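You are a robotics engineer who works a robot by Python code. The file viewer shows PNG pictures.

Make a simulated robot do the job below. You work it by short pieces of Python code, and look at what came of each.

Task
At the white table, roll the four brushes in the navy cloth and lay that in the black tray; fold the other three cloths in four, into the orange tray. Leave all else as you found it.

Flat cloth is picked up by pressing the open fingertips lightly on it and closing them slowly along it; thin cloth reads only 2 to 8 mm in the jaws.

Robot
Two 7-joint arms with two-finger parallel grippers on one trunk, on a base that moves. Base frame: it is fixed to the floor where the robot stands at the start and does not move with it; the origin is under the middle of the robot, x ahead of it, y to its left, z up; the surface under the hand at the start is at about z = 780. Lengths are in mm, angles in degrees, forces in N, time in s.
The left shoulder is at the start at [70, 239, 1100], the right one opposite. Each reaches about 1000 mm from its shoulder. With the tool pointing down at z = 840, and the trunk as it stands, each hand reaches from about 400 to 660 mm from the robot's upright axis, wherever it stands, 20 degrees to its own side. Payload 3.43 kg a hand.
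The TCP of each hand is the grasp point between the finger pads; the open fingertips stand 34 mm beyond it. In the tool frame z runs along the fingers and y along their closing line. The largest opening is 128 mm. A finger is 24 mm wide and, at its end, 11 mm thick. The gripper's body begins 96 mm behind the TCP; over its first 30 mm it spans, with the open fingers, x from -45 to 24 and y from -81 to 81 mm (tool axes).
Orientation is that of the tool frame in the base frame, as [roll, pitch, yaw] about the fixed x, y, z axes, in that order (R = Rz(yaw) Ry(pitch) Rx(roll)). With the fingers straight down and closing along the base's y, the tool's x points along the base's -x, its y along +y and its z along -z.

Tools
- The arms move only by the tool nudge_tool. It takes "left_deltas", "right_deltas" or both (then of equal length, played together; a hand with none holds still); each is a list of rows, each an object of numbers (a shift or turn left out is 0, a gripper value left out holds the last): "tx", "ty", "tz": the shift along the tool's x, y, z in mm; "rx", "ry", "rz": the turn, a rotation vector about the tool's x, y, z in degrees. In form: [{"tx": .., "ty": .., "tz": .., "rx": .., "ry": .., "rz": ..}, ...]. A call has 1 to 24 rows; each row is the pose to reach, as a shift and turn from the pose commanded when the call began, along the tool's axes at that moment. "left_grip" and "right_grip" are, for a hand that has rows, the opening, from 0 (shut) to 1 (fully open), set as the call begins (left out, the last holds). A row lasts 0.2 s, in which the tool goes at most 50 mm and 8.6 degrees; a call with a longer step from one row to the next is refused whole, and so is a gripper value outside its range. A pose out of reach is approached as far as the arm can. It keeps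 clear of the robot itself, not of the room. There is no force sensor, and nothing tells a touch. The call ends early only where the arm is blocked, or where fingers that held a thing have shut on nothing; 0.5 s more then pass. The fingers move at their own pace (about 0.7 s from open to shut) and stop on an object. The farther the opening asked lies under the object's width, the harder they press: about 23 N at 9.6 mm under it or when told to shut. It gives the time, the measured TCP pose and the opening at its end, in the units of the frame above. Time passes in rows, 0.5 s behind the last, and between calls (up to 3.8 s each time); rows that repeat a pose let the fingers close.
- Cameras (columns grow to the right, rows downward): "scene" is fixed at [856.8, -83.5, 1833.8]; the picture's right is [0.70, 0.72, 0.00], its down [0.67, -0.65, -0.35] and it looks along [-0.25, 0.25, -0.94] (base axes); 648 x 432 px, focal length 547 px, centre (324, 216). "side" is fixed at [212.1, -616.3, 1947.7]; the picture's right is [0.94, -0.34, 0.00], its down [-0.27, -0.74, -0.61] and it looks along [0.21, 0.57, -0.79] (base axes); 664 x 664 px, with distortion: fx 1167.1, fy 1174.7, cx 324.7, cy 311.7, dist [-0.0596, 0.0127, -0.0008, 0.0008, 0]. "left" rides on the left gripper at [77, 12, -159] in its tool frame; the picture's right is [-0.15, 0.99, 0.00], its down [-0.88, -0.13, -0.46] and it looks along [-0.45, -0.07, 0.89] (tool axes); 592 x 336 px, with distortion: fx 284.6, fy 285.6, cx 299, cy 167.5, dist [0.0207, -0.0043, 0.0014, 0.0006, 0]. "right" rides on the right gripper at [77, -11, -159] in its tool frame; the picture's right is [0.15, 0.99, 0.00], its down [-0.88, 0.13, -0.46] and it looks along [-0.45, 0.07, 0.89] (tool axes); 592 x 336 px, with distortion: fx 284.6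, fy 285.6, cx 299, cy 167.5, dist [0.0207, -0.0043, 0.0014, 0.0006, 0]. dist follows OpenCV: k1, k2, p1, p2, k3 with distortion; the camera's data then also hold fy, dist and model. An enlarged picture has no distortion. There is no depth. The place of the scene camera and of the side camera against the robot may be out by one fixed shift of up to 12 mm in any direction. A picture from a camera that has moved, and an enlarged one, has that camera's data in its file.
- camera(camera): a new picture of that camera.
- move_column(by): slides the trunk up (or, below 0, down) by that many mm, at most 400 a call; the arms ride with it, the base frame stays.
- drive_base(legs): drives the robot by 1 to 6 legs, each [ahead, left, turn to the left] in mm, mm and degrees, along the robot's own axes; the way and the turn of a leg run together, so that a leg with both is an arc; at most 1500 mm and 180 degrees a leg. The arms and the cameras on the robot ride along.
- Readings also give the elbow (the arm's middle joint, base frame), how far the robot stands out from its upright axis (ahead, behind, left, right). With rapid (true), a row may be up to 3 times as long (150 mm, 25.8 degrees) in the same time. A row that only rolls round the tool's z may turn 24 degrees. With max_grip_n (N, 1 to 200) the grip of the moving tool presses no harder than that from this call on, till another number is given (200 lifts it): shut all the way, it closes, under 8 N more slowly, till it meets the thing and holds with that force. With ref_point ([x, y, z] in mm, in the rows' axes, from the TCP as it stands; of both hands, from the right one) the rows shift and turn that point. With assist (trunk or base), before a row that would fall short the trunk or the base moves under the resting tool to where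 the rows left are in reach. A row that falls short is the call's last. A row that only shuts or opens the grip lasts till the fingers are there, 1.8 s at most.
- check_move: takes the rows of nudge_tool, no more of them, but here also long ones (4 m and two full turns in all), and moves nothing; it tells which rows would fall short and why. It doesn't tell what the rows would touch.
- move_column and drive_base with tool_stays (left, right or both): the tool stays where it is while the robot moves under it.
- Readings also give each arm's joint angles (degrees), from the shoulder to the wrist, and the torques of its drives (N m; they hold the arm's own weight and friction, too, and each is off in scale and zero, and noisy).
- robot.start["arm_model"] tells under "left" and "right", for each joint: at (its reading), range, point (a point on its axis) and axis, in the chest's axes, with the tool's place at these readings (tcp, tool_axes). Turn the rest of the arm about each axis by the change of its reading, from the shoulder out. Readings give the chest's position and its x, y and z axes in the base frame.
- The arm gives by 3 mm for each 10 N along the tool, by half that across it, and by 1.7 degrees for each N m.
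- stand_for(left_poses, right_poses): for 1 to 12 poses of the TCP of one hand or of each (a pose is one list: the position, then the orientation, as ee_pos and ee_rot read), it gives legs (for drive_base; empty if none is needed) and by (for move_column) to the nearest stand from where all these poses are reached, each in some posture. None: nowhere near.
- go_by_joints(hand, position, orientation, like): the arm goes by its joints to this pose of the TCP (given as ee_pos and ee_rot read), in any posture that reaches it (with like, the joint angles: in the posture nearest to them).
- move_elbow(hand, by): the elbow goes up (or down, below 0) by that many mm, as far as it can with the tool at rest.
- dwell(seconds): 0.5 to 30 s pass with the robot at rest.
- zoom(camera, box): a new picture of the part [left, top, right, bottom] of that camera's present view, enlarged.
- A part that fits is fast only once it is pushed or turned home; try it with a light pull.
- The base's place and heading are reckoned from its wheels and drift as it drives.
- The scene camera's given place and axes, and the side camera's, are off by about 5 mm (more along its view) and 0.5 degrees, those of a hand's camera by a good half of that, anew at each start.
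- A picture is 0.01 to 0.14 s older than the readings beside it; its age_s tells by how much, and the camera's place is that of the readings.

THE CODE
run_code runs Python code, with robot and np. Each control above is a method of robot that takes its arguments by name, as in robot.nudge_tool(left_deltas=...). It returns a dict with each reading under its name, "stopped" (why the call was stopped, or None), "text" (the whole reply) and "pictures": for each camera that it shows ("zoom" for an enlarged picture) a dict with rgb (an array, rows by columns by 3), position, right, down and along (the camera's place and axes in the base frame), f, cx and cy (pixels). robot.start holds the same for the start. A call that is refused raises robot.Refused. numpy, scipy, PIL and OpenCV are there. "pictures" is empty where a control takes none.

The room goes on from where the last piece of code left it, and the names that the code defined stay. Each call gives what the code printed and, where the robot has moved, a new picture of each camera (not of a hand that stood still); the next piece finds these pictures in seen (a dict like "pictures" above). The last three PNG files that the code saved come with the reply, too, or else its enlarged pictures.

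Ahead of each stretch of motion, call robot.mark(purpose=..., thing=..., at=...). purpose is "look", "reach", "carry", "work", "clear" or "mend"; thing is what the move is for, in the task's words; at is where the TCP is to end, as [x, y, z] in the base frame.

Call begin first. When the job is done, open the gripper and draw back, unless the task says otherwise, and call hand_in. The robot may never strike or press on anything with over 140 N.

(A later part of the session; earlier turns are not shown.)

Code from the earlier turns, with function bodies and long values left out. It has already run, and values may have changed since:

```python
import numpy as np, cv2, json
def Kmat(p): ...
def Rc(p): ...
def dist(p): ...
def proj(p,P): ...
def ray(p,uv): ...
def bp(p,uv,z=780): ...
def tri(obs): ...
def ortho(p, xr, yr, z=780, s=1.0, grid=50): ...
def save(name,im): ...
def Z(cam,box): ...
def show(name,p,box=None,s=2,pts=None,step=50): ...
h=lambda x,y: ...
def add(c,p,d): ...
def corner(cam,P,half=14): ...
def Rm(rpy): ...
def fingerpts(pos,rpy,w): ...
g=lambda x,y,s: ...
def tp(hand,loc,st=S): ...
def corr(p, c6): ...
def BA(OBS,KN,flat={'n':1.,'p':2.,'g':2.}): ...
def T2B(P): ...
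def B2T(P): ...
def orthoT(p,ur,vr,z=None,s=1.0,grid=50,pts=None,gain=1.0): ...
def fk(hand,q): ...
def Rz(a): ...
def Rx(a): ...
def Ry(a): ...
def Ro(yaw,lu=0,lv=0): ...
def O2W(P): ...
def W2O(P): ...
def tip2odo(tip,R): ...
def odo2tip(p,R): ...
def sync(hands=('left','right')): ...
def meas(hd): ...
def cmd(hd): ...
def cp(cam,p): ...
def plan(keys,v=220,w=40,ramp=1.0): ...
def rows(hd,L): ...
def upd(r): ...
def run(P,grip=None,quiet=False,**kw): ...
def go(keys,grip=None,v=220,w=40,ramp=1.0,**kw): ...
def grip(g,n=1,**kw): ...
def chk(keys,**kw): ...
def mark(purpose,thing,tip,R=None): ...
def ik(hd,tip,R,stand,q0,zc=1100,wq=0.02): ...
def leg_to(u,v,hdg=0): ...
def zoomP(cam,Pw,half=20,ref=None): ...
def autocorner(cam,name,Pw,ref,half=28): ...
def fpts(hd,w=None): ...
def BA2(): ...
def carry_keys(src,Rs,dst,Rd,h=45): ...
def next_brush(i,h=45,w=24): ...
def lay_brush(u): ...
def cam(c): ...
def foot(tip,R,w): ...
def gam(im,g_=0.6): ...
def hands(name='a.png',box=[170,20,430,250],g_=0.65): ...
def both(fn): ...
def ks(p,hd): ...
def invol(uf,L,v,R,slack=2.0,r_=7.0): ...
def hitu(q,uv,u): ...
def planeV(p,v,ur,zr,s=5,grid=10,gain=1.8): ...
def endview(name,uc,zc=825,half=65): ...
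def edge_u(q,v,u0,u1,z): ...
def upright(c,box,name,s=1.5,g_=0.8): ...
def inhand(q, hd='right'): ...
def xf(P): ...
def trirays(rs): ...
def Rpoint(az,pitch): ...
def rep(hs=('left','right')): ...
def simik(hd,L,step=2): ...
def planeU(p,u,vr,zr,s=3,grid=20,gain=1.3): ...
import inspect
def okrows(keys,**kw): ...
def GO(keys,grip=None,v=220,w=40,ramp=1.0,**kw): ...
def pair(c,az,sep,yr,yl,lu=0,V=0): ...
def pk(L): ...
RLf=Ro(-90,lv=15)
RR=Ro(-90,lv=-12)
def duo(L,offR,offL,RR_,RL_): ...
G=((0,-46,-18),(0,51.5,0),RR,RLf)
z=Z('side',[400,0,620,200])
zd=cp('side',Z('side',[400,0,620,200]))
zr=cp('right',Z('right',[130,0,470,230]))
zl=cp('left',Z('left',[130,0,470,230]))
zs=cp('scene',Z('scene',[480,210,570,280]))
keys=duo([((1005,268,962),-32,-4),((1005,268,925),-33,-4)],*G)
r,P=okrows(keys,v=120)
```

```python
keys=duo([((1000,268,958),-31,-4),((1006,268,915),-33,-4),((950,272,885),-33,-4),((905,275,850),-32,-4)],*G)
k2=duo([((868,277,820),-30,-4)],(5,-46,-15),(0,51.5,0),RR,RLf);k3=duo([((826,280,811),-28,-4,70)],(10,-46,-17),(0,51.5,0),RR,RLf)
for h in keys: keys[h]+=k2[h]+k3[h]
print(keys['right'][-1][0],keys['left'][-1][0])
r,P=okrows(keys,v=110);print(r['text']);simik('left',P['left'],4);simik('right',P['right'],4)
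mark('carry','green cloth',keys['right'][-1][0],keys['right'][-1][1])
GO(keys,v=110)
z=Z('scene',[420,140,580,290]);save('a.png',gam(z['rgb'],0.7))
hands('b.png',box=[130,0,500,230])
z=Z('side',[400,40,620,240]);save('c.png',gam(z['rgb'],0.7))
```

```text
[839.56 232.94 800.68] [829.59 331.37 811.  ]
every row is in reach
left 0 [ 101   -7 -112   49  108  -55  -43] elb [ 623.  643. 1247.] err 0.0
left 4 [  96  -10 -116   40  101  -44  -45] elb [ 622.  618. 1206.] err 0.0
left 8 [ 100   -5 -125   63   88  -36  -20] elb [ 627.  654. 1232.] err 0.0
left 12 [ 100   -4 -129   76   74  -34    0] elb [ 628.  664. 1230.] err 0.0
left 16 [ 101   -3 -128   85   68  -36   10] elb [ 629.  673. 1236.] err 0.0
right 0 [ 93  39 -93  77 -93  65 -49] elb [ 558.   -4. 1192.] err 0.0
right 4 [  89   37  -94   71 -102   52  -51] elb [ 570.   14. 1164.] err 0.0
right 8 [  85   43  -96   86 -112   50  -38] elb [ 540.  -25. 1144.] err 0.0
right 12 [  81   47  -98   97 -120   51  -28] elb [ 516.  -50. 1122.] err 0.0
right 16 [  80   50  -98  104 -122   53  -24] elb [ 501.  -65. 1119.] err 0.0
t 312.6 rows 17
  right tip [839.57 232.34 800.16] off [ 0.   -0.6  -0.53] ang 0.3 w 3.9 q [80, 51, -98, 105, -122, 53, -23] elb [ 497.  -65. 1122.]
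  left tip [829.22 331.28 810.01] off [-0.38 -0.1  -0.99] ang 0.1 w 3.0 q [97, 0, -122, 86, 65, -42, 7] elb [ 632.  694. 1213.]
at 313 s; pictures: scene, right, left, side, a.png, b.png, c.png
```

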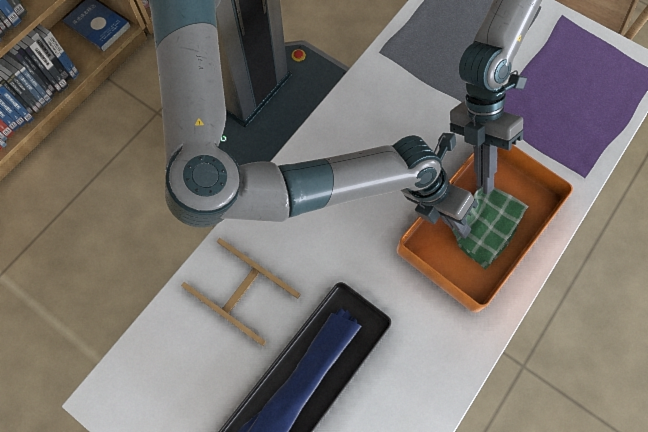

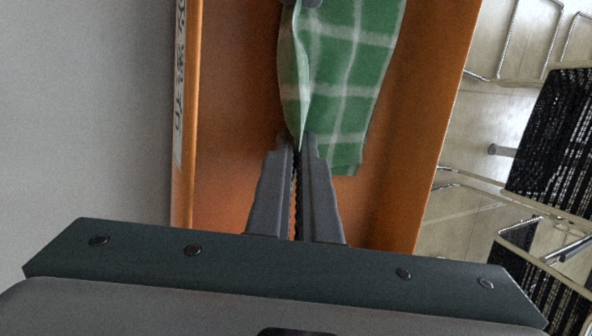

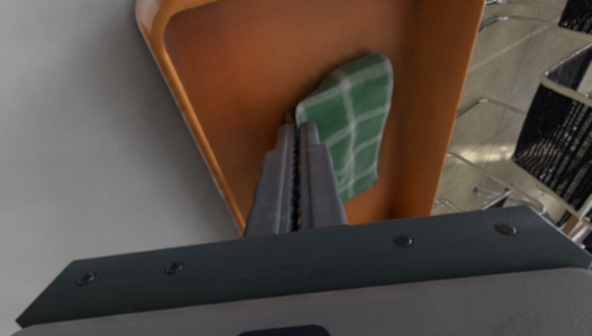

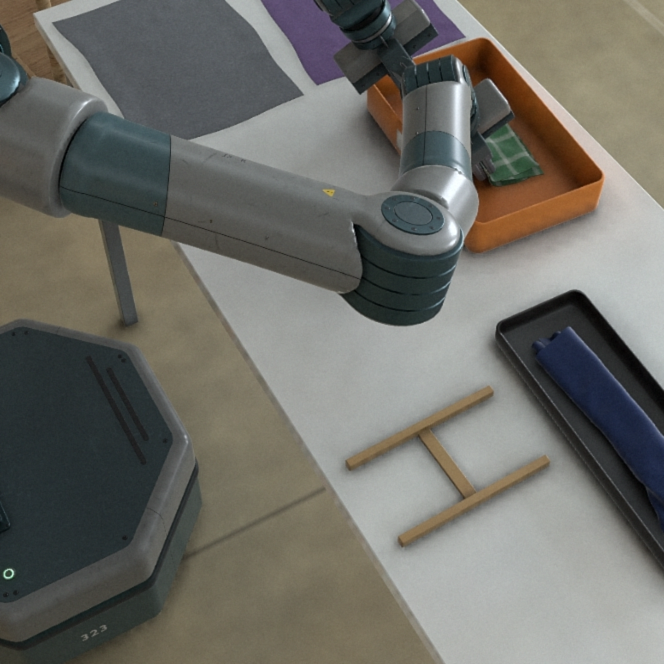

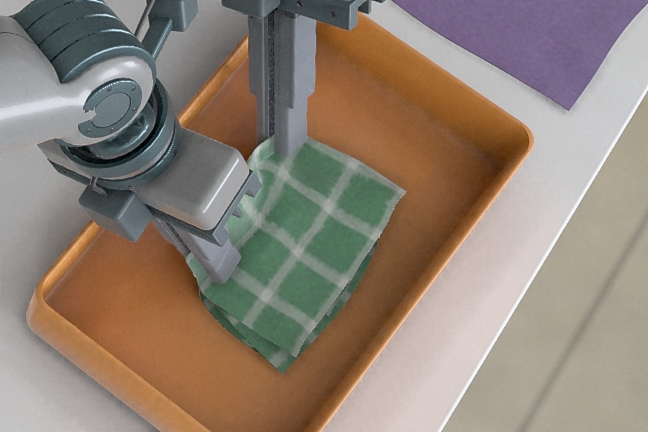

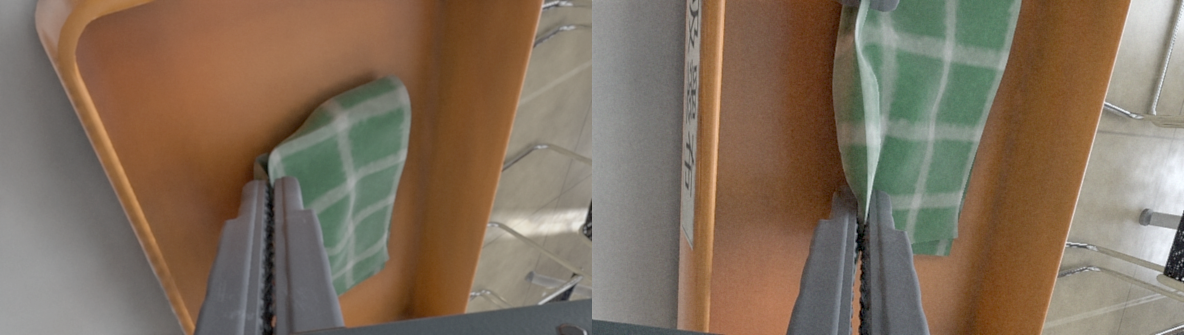

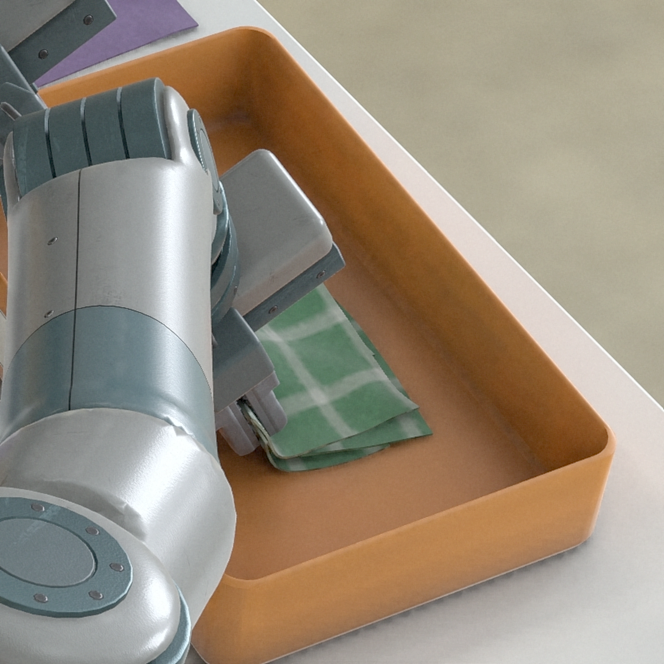

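```python
pR,RRt=cmd('right');pL,RLt=cmd('left')
mark('clear','green cloth',(785,232,885),RRt)
grip(dict(right=22,left=22),quiet=True)
keys={'right':[((821,232,815),RRt,70),((804,230,838),RRt,90),((785,225,885),RRt)],'left':[((815,334,825),RLt,70),((803,338,846),RLt,90),((785,348,890),RLt)]}
GO(keys,v=140)
z=Z('scene',[420,140,580,290]);save('a.png',gam(z['rgb'],0.7))
hands('b.png',box=[200,0,560,260])
z=Z('side',[400,40,620,240]);save('c.png',gam(z['rgb'],0.7))
```

```text
t 315.3 rows 7
  right tip [785.   224.64 884.69] off [-0.   -0.36 -0.31] ang 0.2 w 21.9 q [88, 57, -96, 118, -118, 62, -20] elb [ 463.  -98. 1161.]
  left tip [784.46 348.04 888.81] off [-0.54  0.04 -1.19] ang 0.1 w 22.0 q [106, 4, -119, 100, 67, -47, 13] elb [ 621.  723. 1283.]
at 315 s; pictures: scene, right, left, side, a.png, b.png, c.png
```

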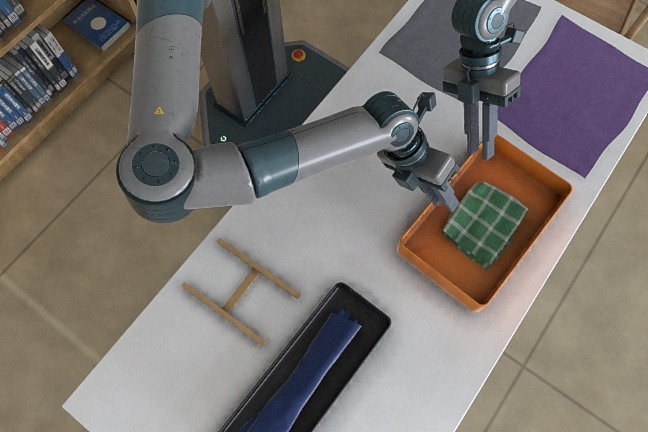

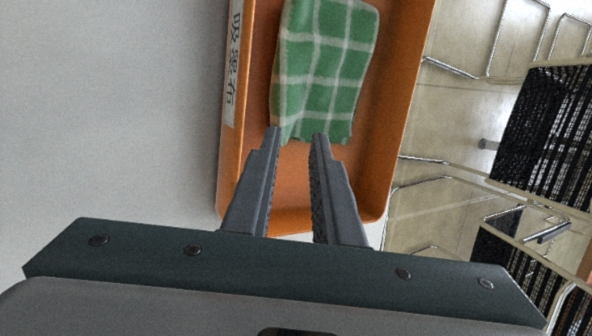

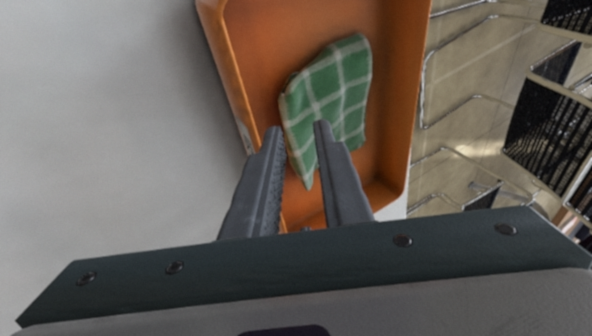

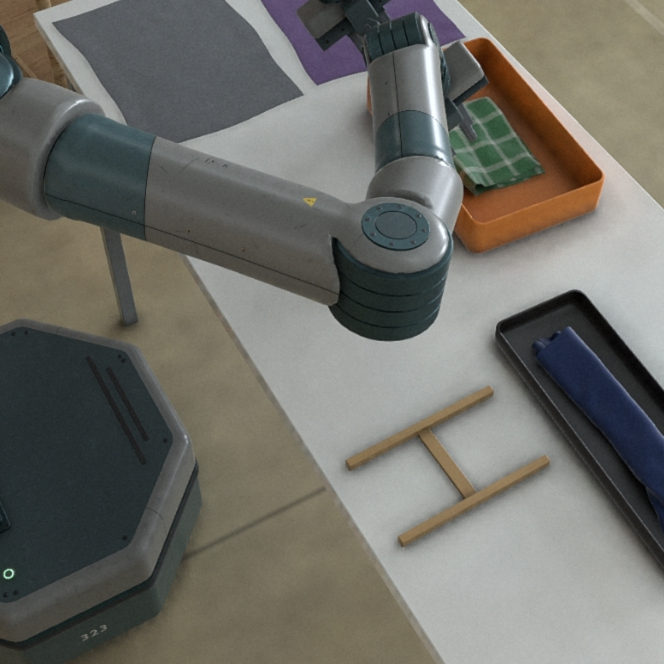

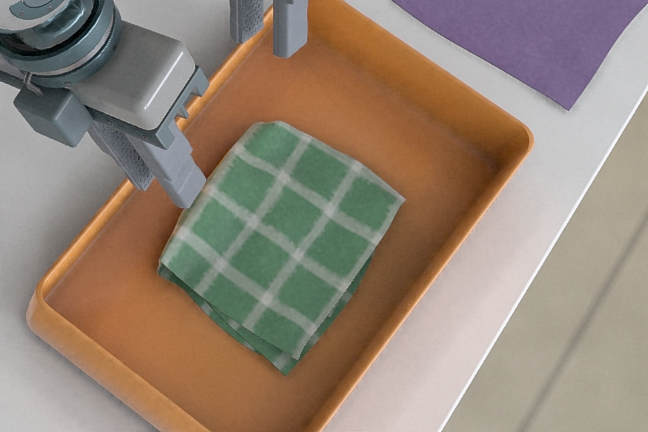

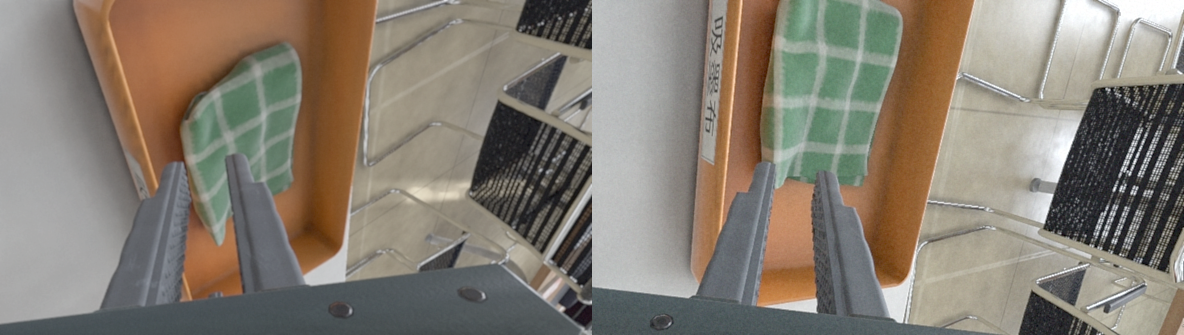

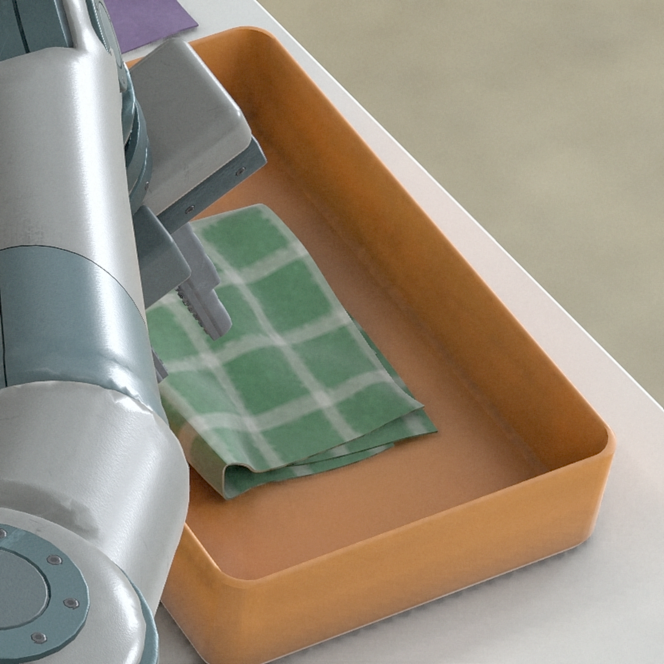

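```python
zs=cp('scene',Z('scene',[430,170,545,280]));zd=cp('side',Z('side',[440,85,560,205]))
save('a.png',np.hstack([orthoT(zs,(760,960),(180,380),z=792,s=3.5,gain=1.2,grid=20),orthoT(zd,(760,960),(180,380),z=792,s=3.5,gain=1.3,grid=20)]))
save('b.png',cv2.resize(gam(Z('side',[450,150,555,205])['rgb'],0.65),None,fx=1.7,fy=1.7,interpolation=cv2.INTER_CUBIC))
sc=cam('scene');sd=cam('side')
save('c.png',np.hstack([orthoT(sc,(420,1030),(470,890),z=782,s=1.5,gain=1.2,grid=50),orthoT(sd,(420,1030),(470,890),z=782,s=1.5,gain=1.3,grid=50)]))
```

```text
at 315 s; pictures: a.png, b.png, c.png
```

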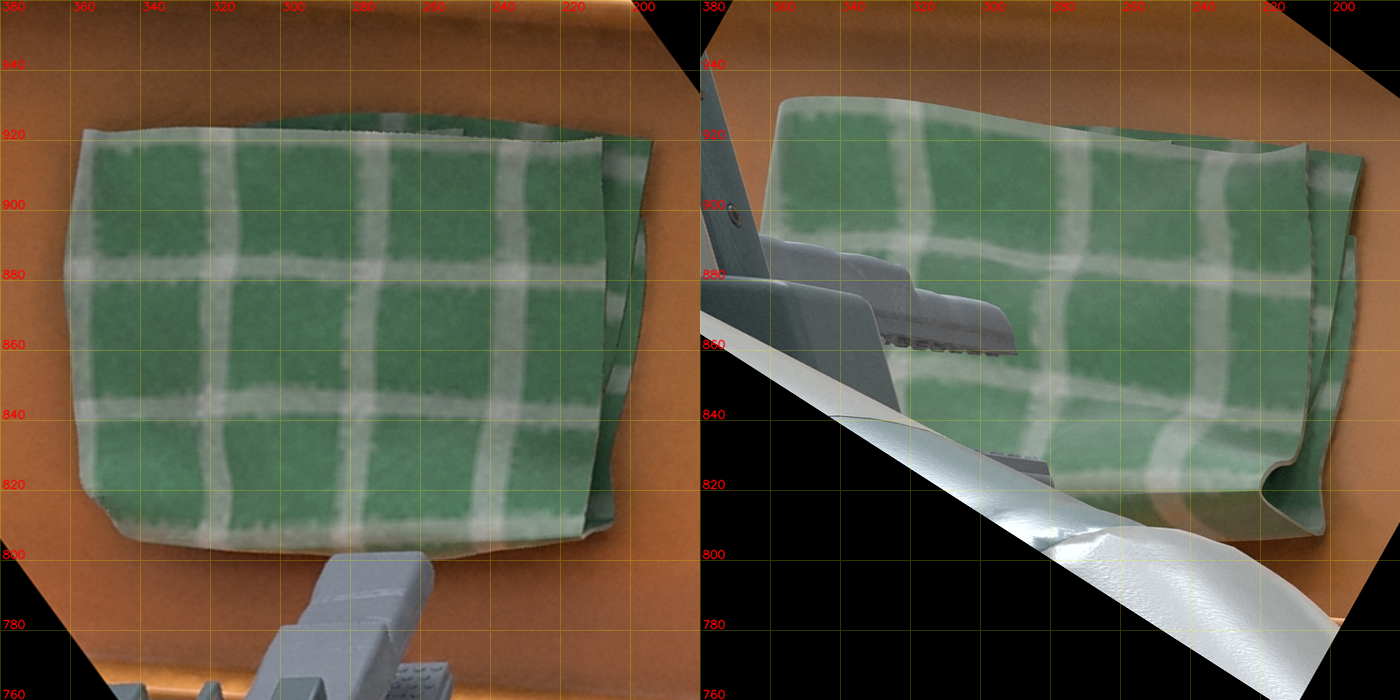

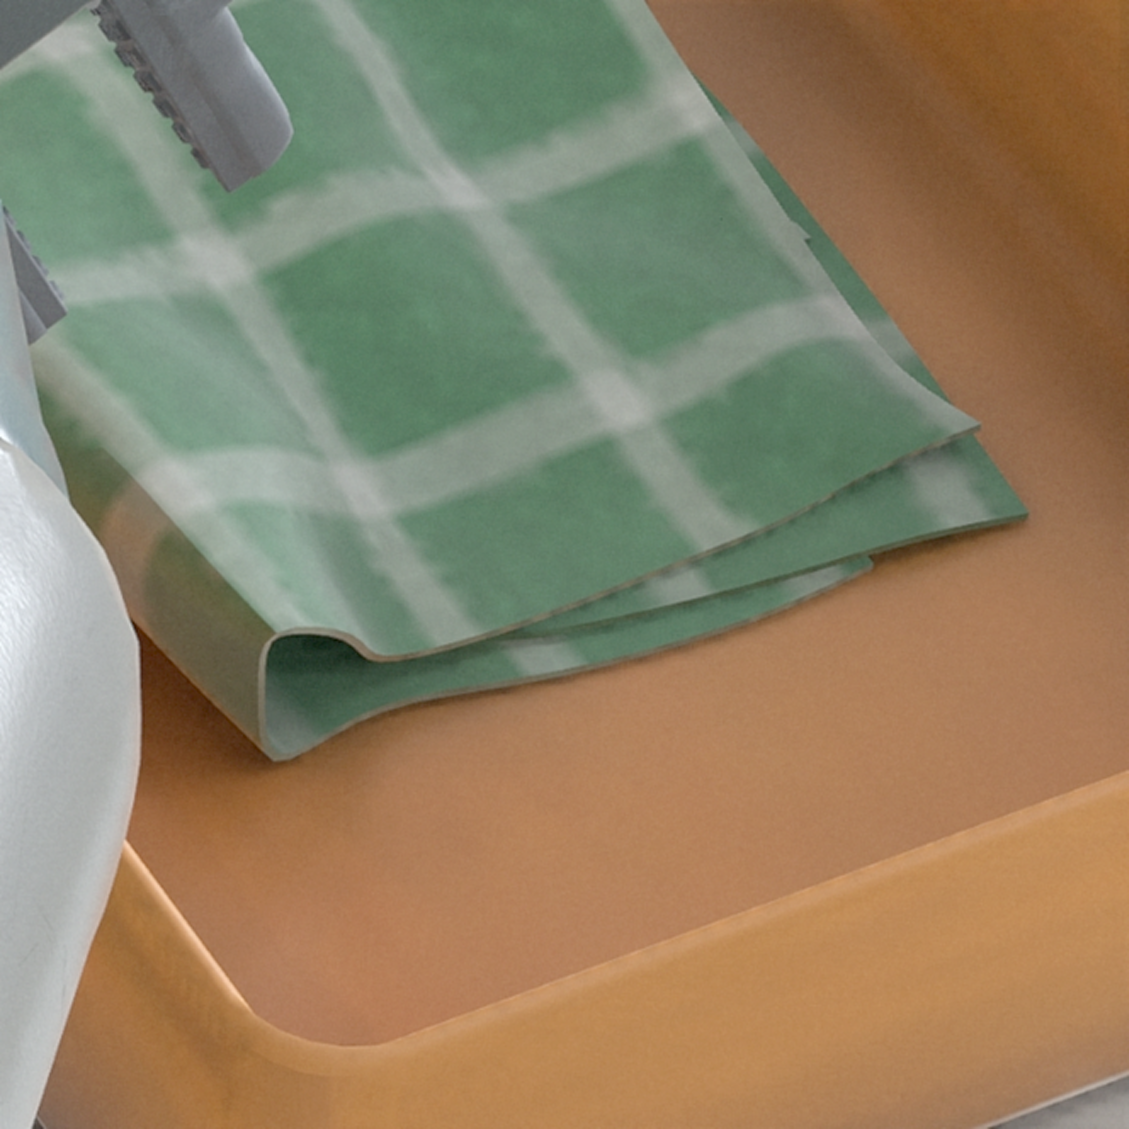

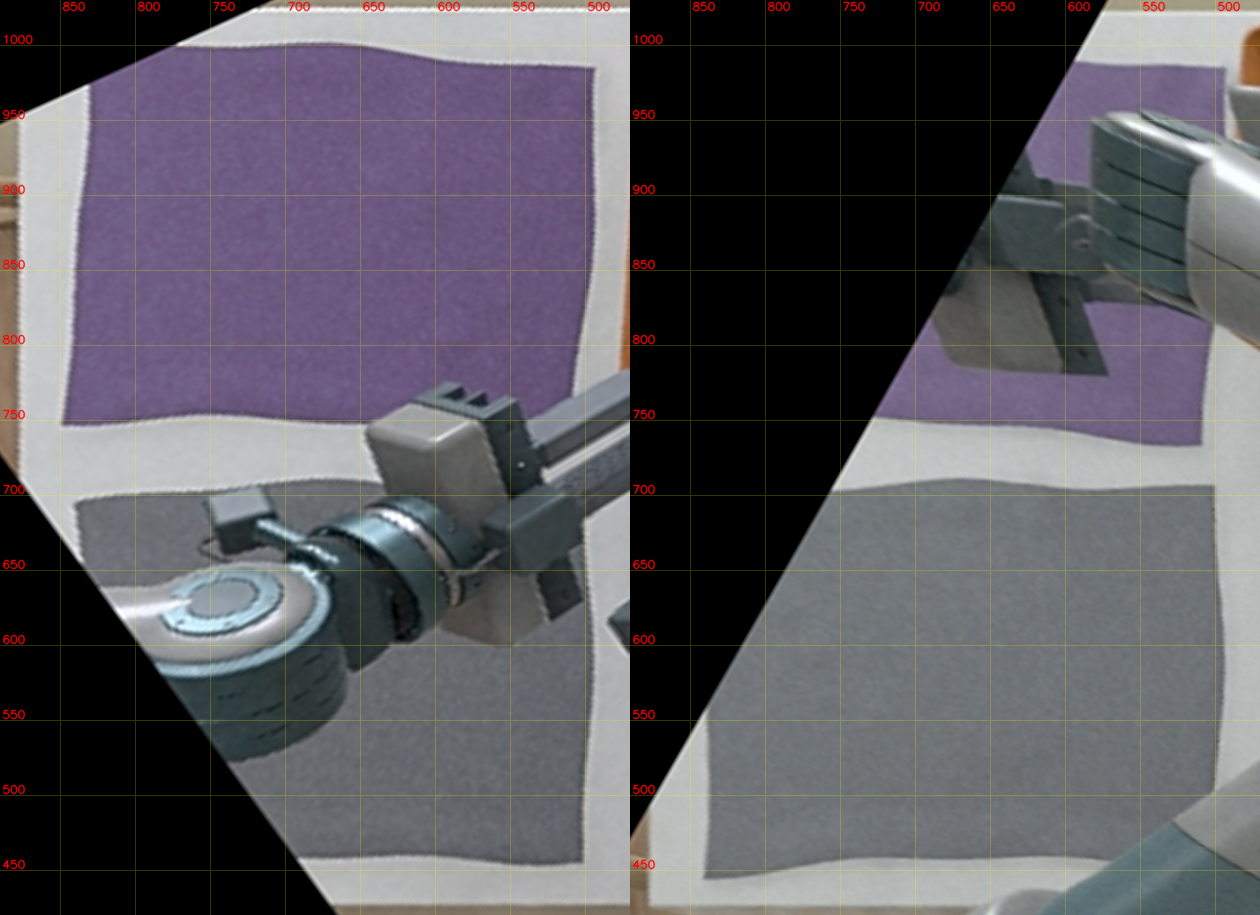

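```python
keys={'right':[((680,300,890),Ro(-70,lu=-18,lv=-8)),((540,510,865),Ro(-30,lu=-5)),((479,671,812),Ro(0))],
      'left':[((760,480,890),Ro(-115,lu=-15,lv=10)),((715,620,860),Ro(-152,lu=-4,lv=3)),((691,671,812),Ro(-180))]}
r,P=okrows(keys,v=230,w=41);print(r['text']);simik('left',P['left'],4);simik('right',P['right'],4)
mark('reach','grey cloth',(479,671,812),Ro(0))
GO(keys,v=230,w=41,grip=58)
l=cam('left');rr=cam('right')
save('a.png',np.vstack([orthoT(l,(600,800),(470,880),s=2.5,gain=1.5,z=782,grid=20,pts=foot((691,671,782),Ro(0),58)),orthoT(rr,(410,580),(470,880),s=2.5,gain=1.4,z=782,grid=20,pts=foot((479,671,782),Ro(0),58))]))
```

```text
every row is in reach
left 0 [ 107    6 -120  100   72  -46    5] elb [ 620.  736. 1289.] err 0.0
left 4 [ 111   20 -124  106   92  -51  -41] elb [ 596.  842. 1309.] err 0.0
left 8 [ 110   28 -126  109   96  -56  -75] elb [ 578.  900. 1295.] err 0.0
left 12 [ 107   32 -129  110   94  -57 -105] elb [ 571.  928. 1269.] err 0.0
left 13 [ 107   32 -130  110   94  -57 -108] elb [ 571.  929. 1264.] err 0.0
right 0 [  88   57  -97  120 -116   63  -23] elb [ 469.  -96. 1164.] err 0.0
right 4 [  94   42 -100  132 -107   77  -28] elb [ 546.  -19. 1192.] err 0.0
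right 8 [  93   13 -100  128  -99   83  -32] elb [ 630.  177. 1194.] err 0.0
right 12 [  88  -10 -102  109  -97   81  -56] elb [ 621.  350. 1151.] err 0.0
right 13 [  87  -13 -102  106  -97   80  -60] elb [ 615.  368. 1144.] err 0.0
t 319.5 rows 14
  right tip [479.41 671.03 811.7 ] off [ 0.41  0.03 -0.3 ] ang 0.2 w 57.9 q [87, -12, -103, 108, -97, 80, -59] elb [ 616.  369. 1149.]
  left tip [691.61 671.37 811.4 ] off [ 0.61  0.37 -0.6 ] ang 0.1 w 58.0 q [104, 34, -124, 111, 91, -61, -107] elb [ 569.  941. 1245.]
at 320 s; pictures: scene, right, left, side, a.png
```

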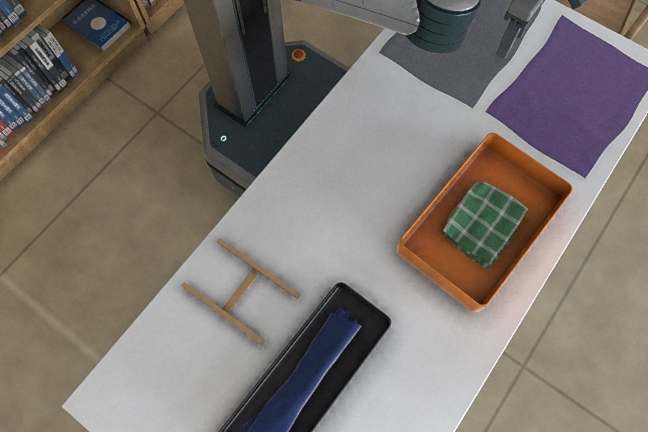

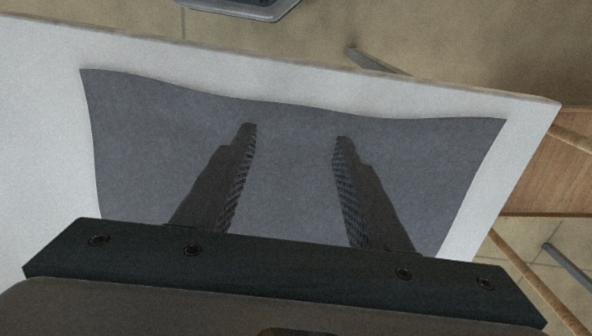

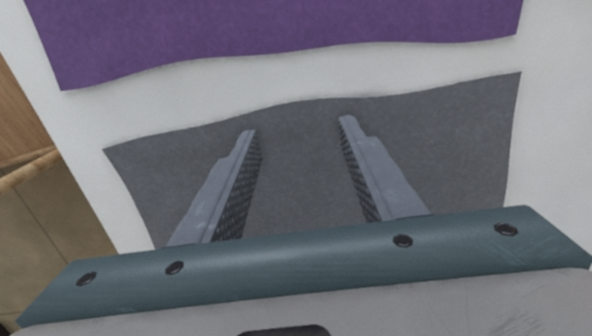

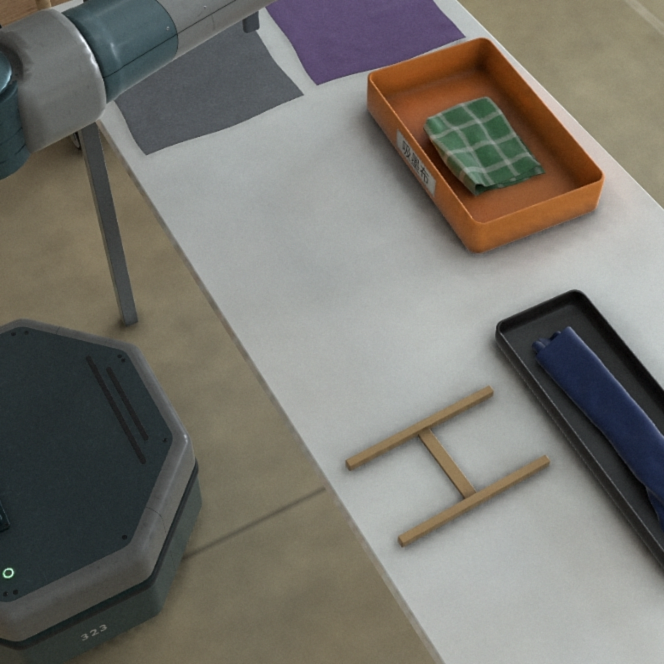

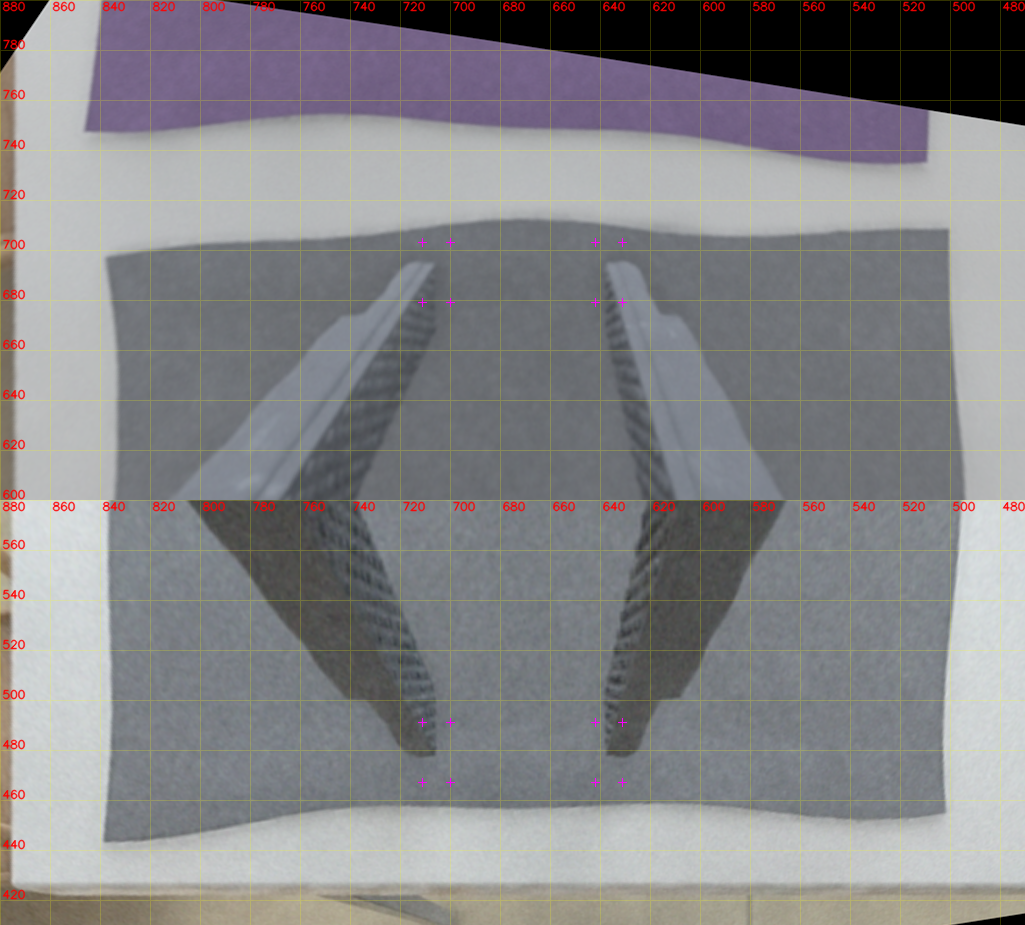

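```python
mark('reach','grey cloth',(478,669,779),Ro(0))
GO({'right':[((478,669,794),Ro(0),80),((478,669,779.3),Ro(0),40)],'left':[((692,669,794),Ro(-180),80),((692,669,779.3),Ro(-180),40)]},v=100)
grip({'right':0,'left':0},max_grip_n=20)
hands('b.png',box=[60,20,540,250])
```

```text
t 321.0 rows 4
  right tip [478.83 668.79 781.7 ] off [ 0.83 -0.21  2.4 ] ang 0.2 w 57.9 q [85, -12, -106, 106, -100, 78, -59] elb [ 614.  369. 1129.]
  left tip [692.06 669.08 781.7 ] off [0.06 0.08 2.4 ] ang 0.2 w 57.9 q [100, 33, -125, 109, 88, -60, -106] elb [ 575.  936. 1225.]
t 322.5 rows 1
  right tip [478.72 669.1  781.7 ] off [0.72 0.1  2.4 ] ang 0.1 w 9.9 q [84, -13, -106, 106, -100, 78, -59] elb [ 614.  369. 1129.]
  left tip [692.08 668.71 781.7 ] off [ 0.08 -0.29  2.4 ] ang 0.4 w 11.3 q [100, 34, -125, 110, 88, -60, -106] elb [ 575.  938. 1224.]
at 323 s; pictures: scene, right, left, side, b.png
```

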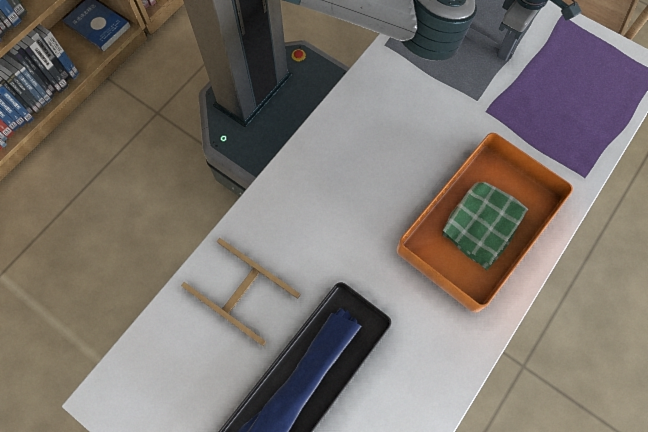

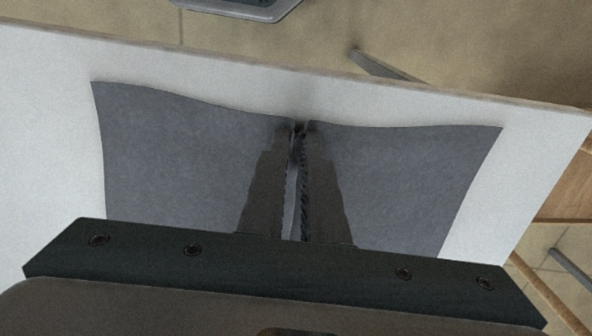

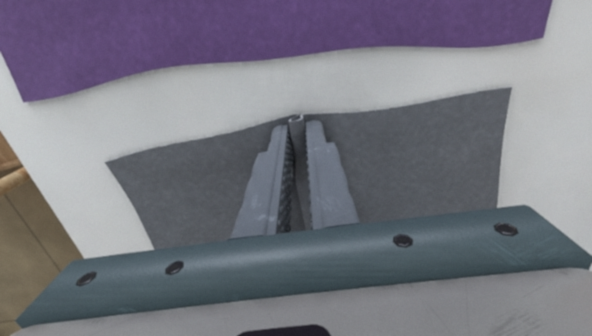

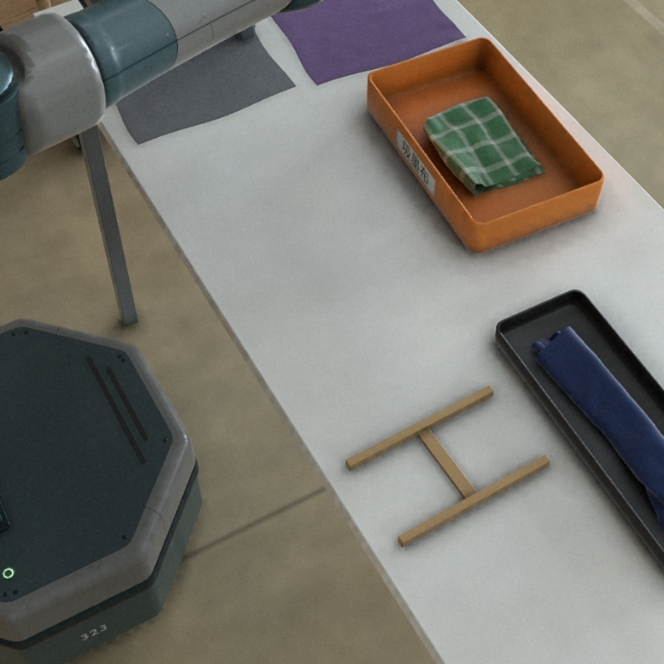

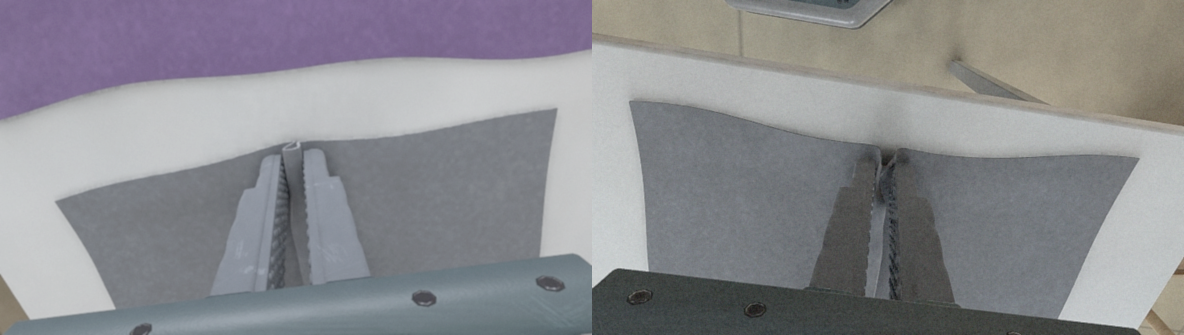

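```python
a=gam(Z('left',[250,100,350,190])['rgb'],0.5);b=gam(Z('right',[250,100,350,190])['rgb'],0.45)
save('a.png',cv2.resize(np.hstack([a,b]),None,fx=1.4,fy=1.4,interpolation=cv2.INTER_CUBIC))
z=Z('scene',[470,20,545,95]);save('b.png',cv2.resize(gam(z['rgb'],0.6),None,fx=1.5,fy=1.5,interpolation=cv2.INTER_CUBIC))
```

```text
at 323 s; pictures: a.png, b.png
```

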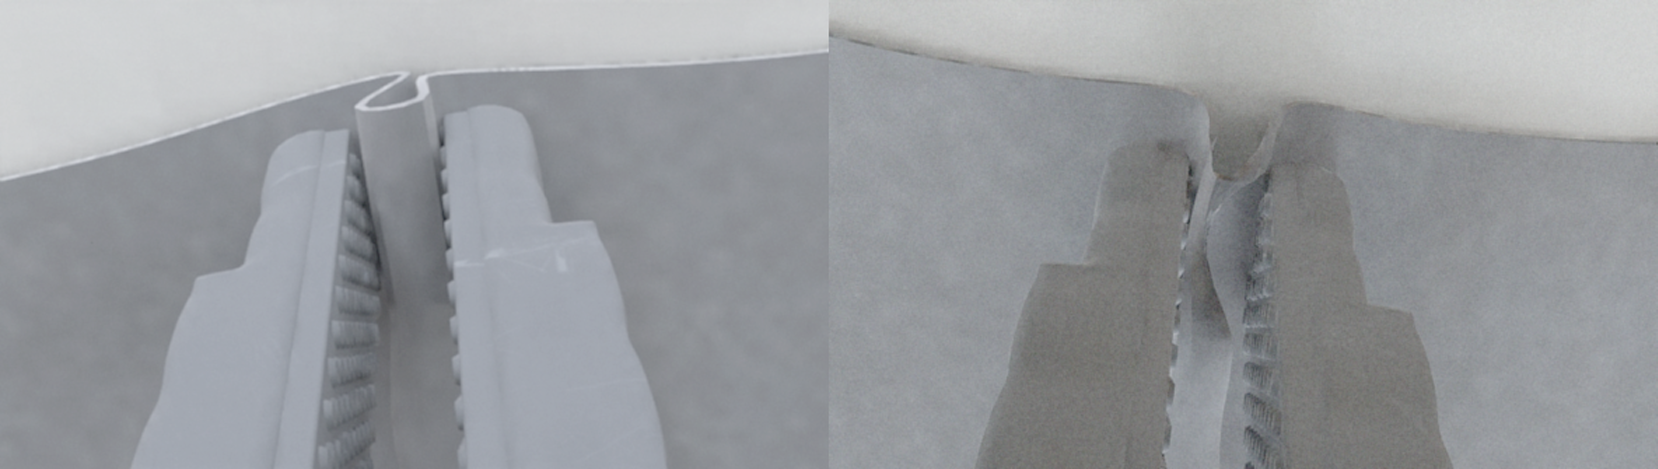

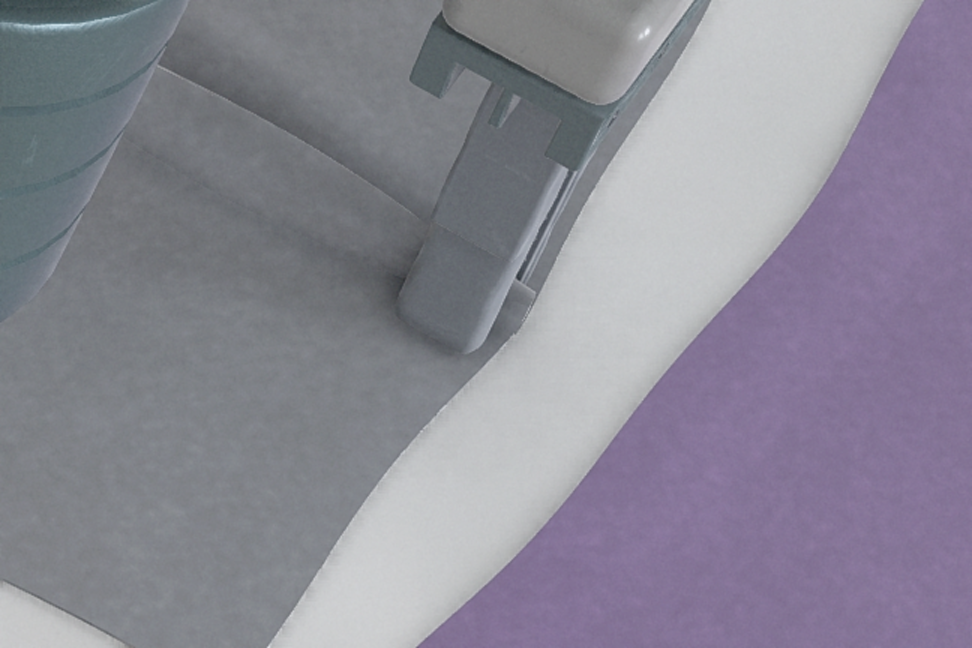

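```python
keys={'right':[((478,671,812),Ro(0),90),((482,690,885),Ro(0)),((488,725,940),Ro(0))],'left':[((693.5,671,812),Ro(-180),90),((699,690,885),Ro(-180)),((705.5,725,940),Ro(-180))]}
mark('work','grey cloth',(488,725,940),Ro(0))
GO(keys,v=140)
hands('b.png',box=[130,20,470,230],g_=0.55)
z=Z('scene',[380,0,560,120]);save('a.png',gam(z['rgb'],0.7))
z=Z('side',[60,0,330,180]);save('c.png',gam(z['rgb'],0.7))
```

```text
t 324.7 rows 8
  right tip [488.97 724.61 940.2 ] off [ 0.97 -0.39  0.2 ] ang 0.1 w 2.9 q [97, -18, -90, 98, -84, 87, -64] elb [ 601.  406. 1225.]
  left tip [705.85 725.05 940.  ] off [0.35 0.05 0.  ] ang 0.1 w 10.8 q [116, 42, -120, 110, 104, -72, -119] elb [ 516.  989. 1307.]
at 327 s; pictures: scene, right, left, side, b.png, a.png, c.png
```

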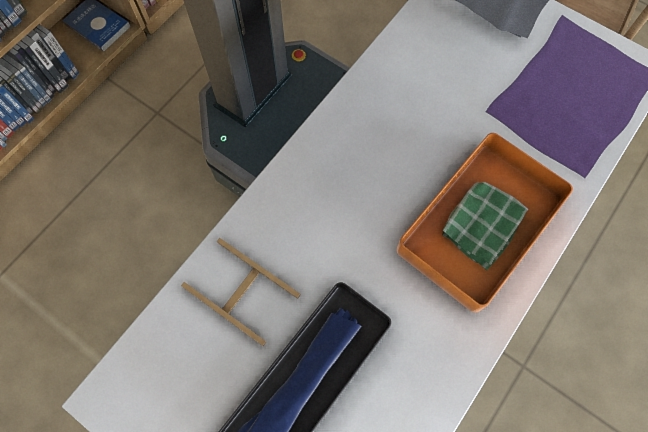

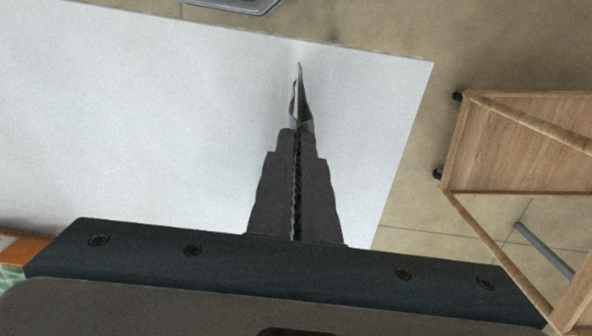

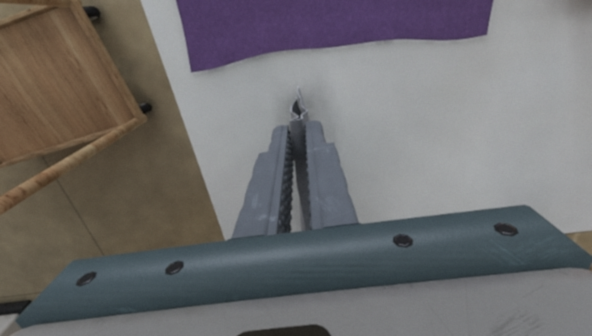

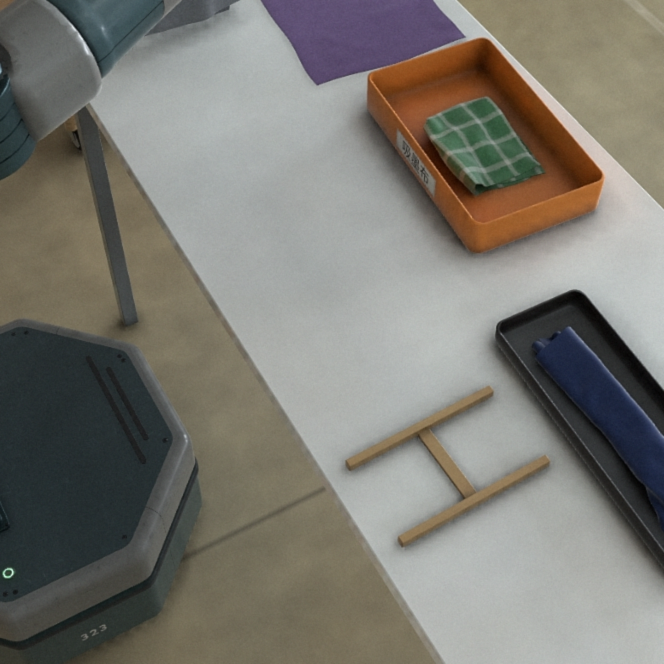

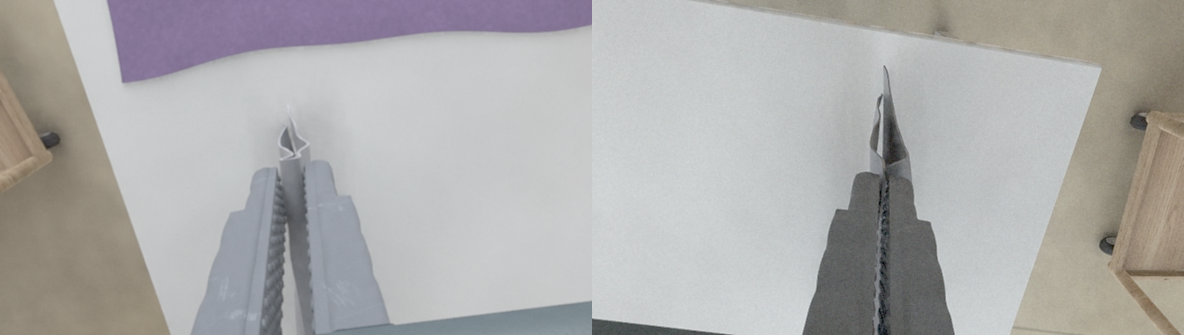

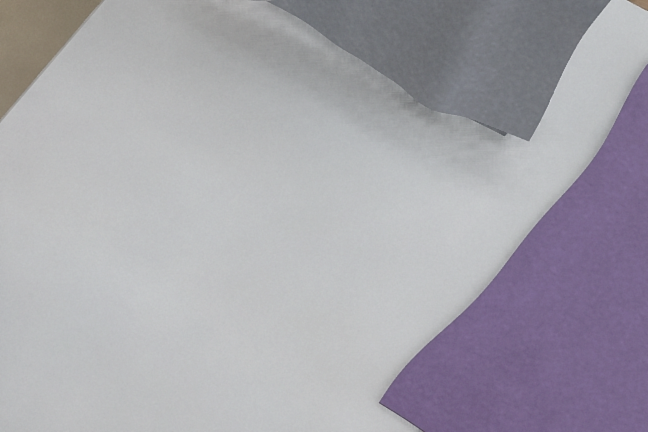

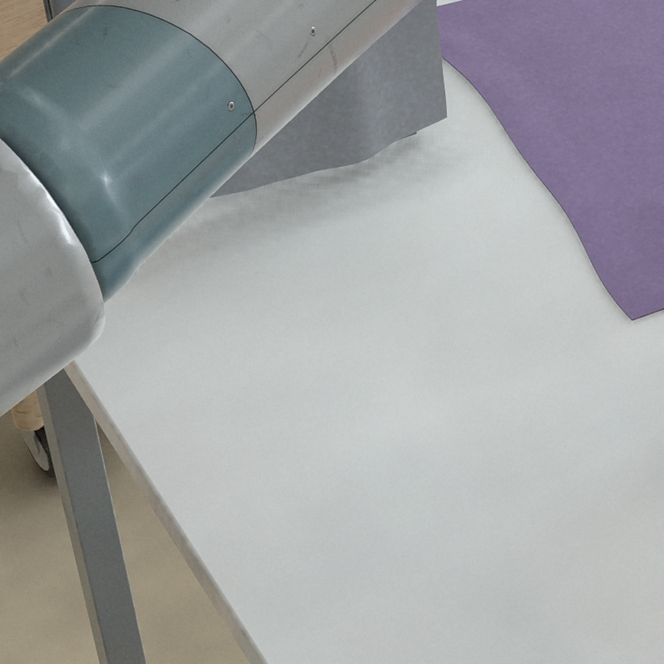

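```python
path=[(712,922,-1),(680,908,-4),(640,878,-12),(595,836,-22),(558,804,-29),(540,794,-31)]
keys={'right':[((488,v_,z),Ro(0,lv=a)) for v_,z,a in path],'left':[((705,v_,z),Ro(-180,lv=a)) for v_,z,a in path]}
r,P=okrows(keys,v=140);print(r['text']);simik('left',P['left'],4);simik('right',P['right'],3)
mark('work','grey cloth',(488,540,794),Ro(0,lv=-31))
GO(keys,v=140)
hands('b.png',box=[60,0,540,250],g_=0.55)
z=Z('scene',[380,0,560,120]);save('a.png',gam(z['rgb'],0.7))
```

```text
every row is in reach
left 0 [ 114   41 -121  109  103  -71 -118] elb [ 525.  984. 1301.] err 0.0
left 4 [ 109   22 -123  105   99  -73 -104] elb [ 595.  863. 1295.] err 0.0
left 8 [ 102    2 -127   91   99  -81  -98] elb [ 629.  716. 1244.] err 0.0
left 10 [  99   -4 -128   84  100  -84  -98] elb [ 628.  667. 1219.] err 0.0
right 0 [ 96 -16 -91 100 -85  86 -64] elb [ 605.  400. 1216.] err 0.0
right 3 [ 91  -4 -94 116 -95  79 -59] elb [ 630.  313. 1182.] err 0.0
right 6 [  83   10  -97  129 -111   71  -58] elb [ 629.  206. 1119.] err 0.0
right 9 [  74   25 -102  136 -126   60  -64] elb [ 590.   95. 1059.] err 0.0
right 10 [  73   28 -102  136 -127   59  -65] elb [ 581.   77. 1055.] err 0.0
t 331.7 rows 11
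  right tip [488.27 539.86 793.22] off [ 0.27 -0.14 -0.78] ang 0.2 w 2.8 q [73, 27, -102, 137, -129, 59, -64] elb [ 582.   79. 1054.]
  left tip [704.83 539.91 793.79] off [-0.17 -0.09 -0.21] ang 0.3 w 10.8 q [97, -3, -125, 86, 98, -86, -96] elb [ 630.  676. 1212.]
at 332 s; pictures: scene, right, left, side, b.png, a.png
```

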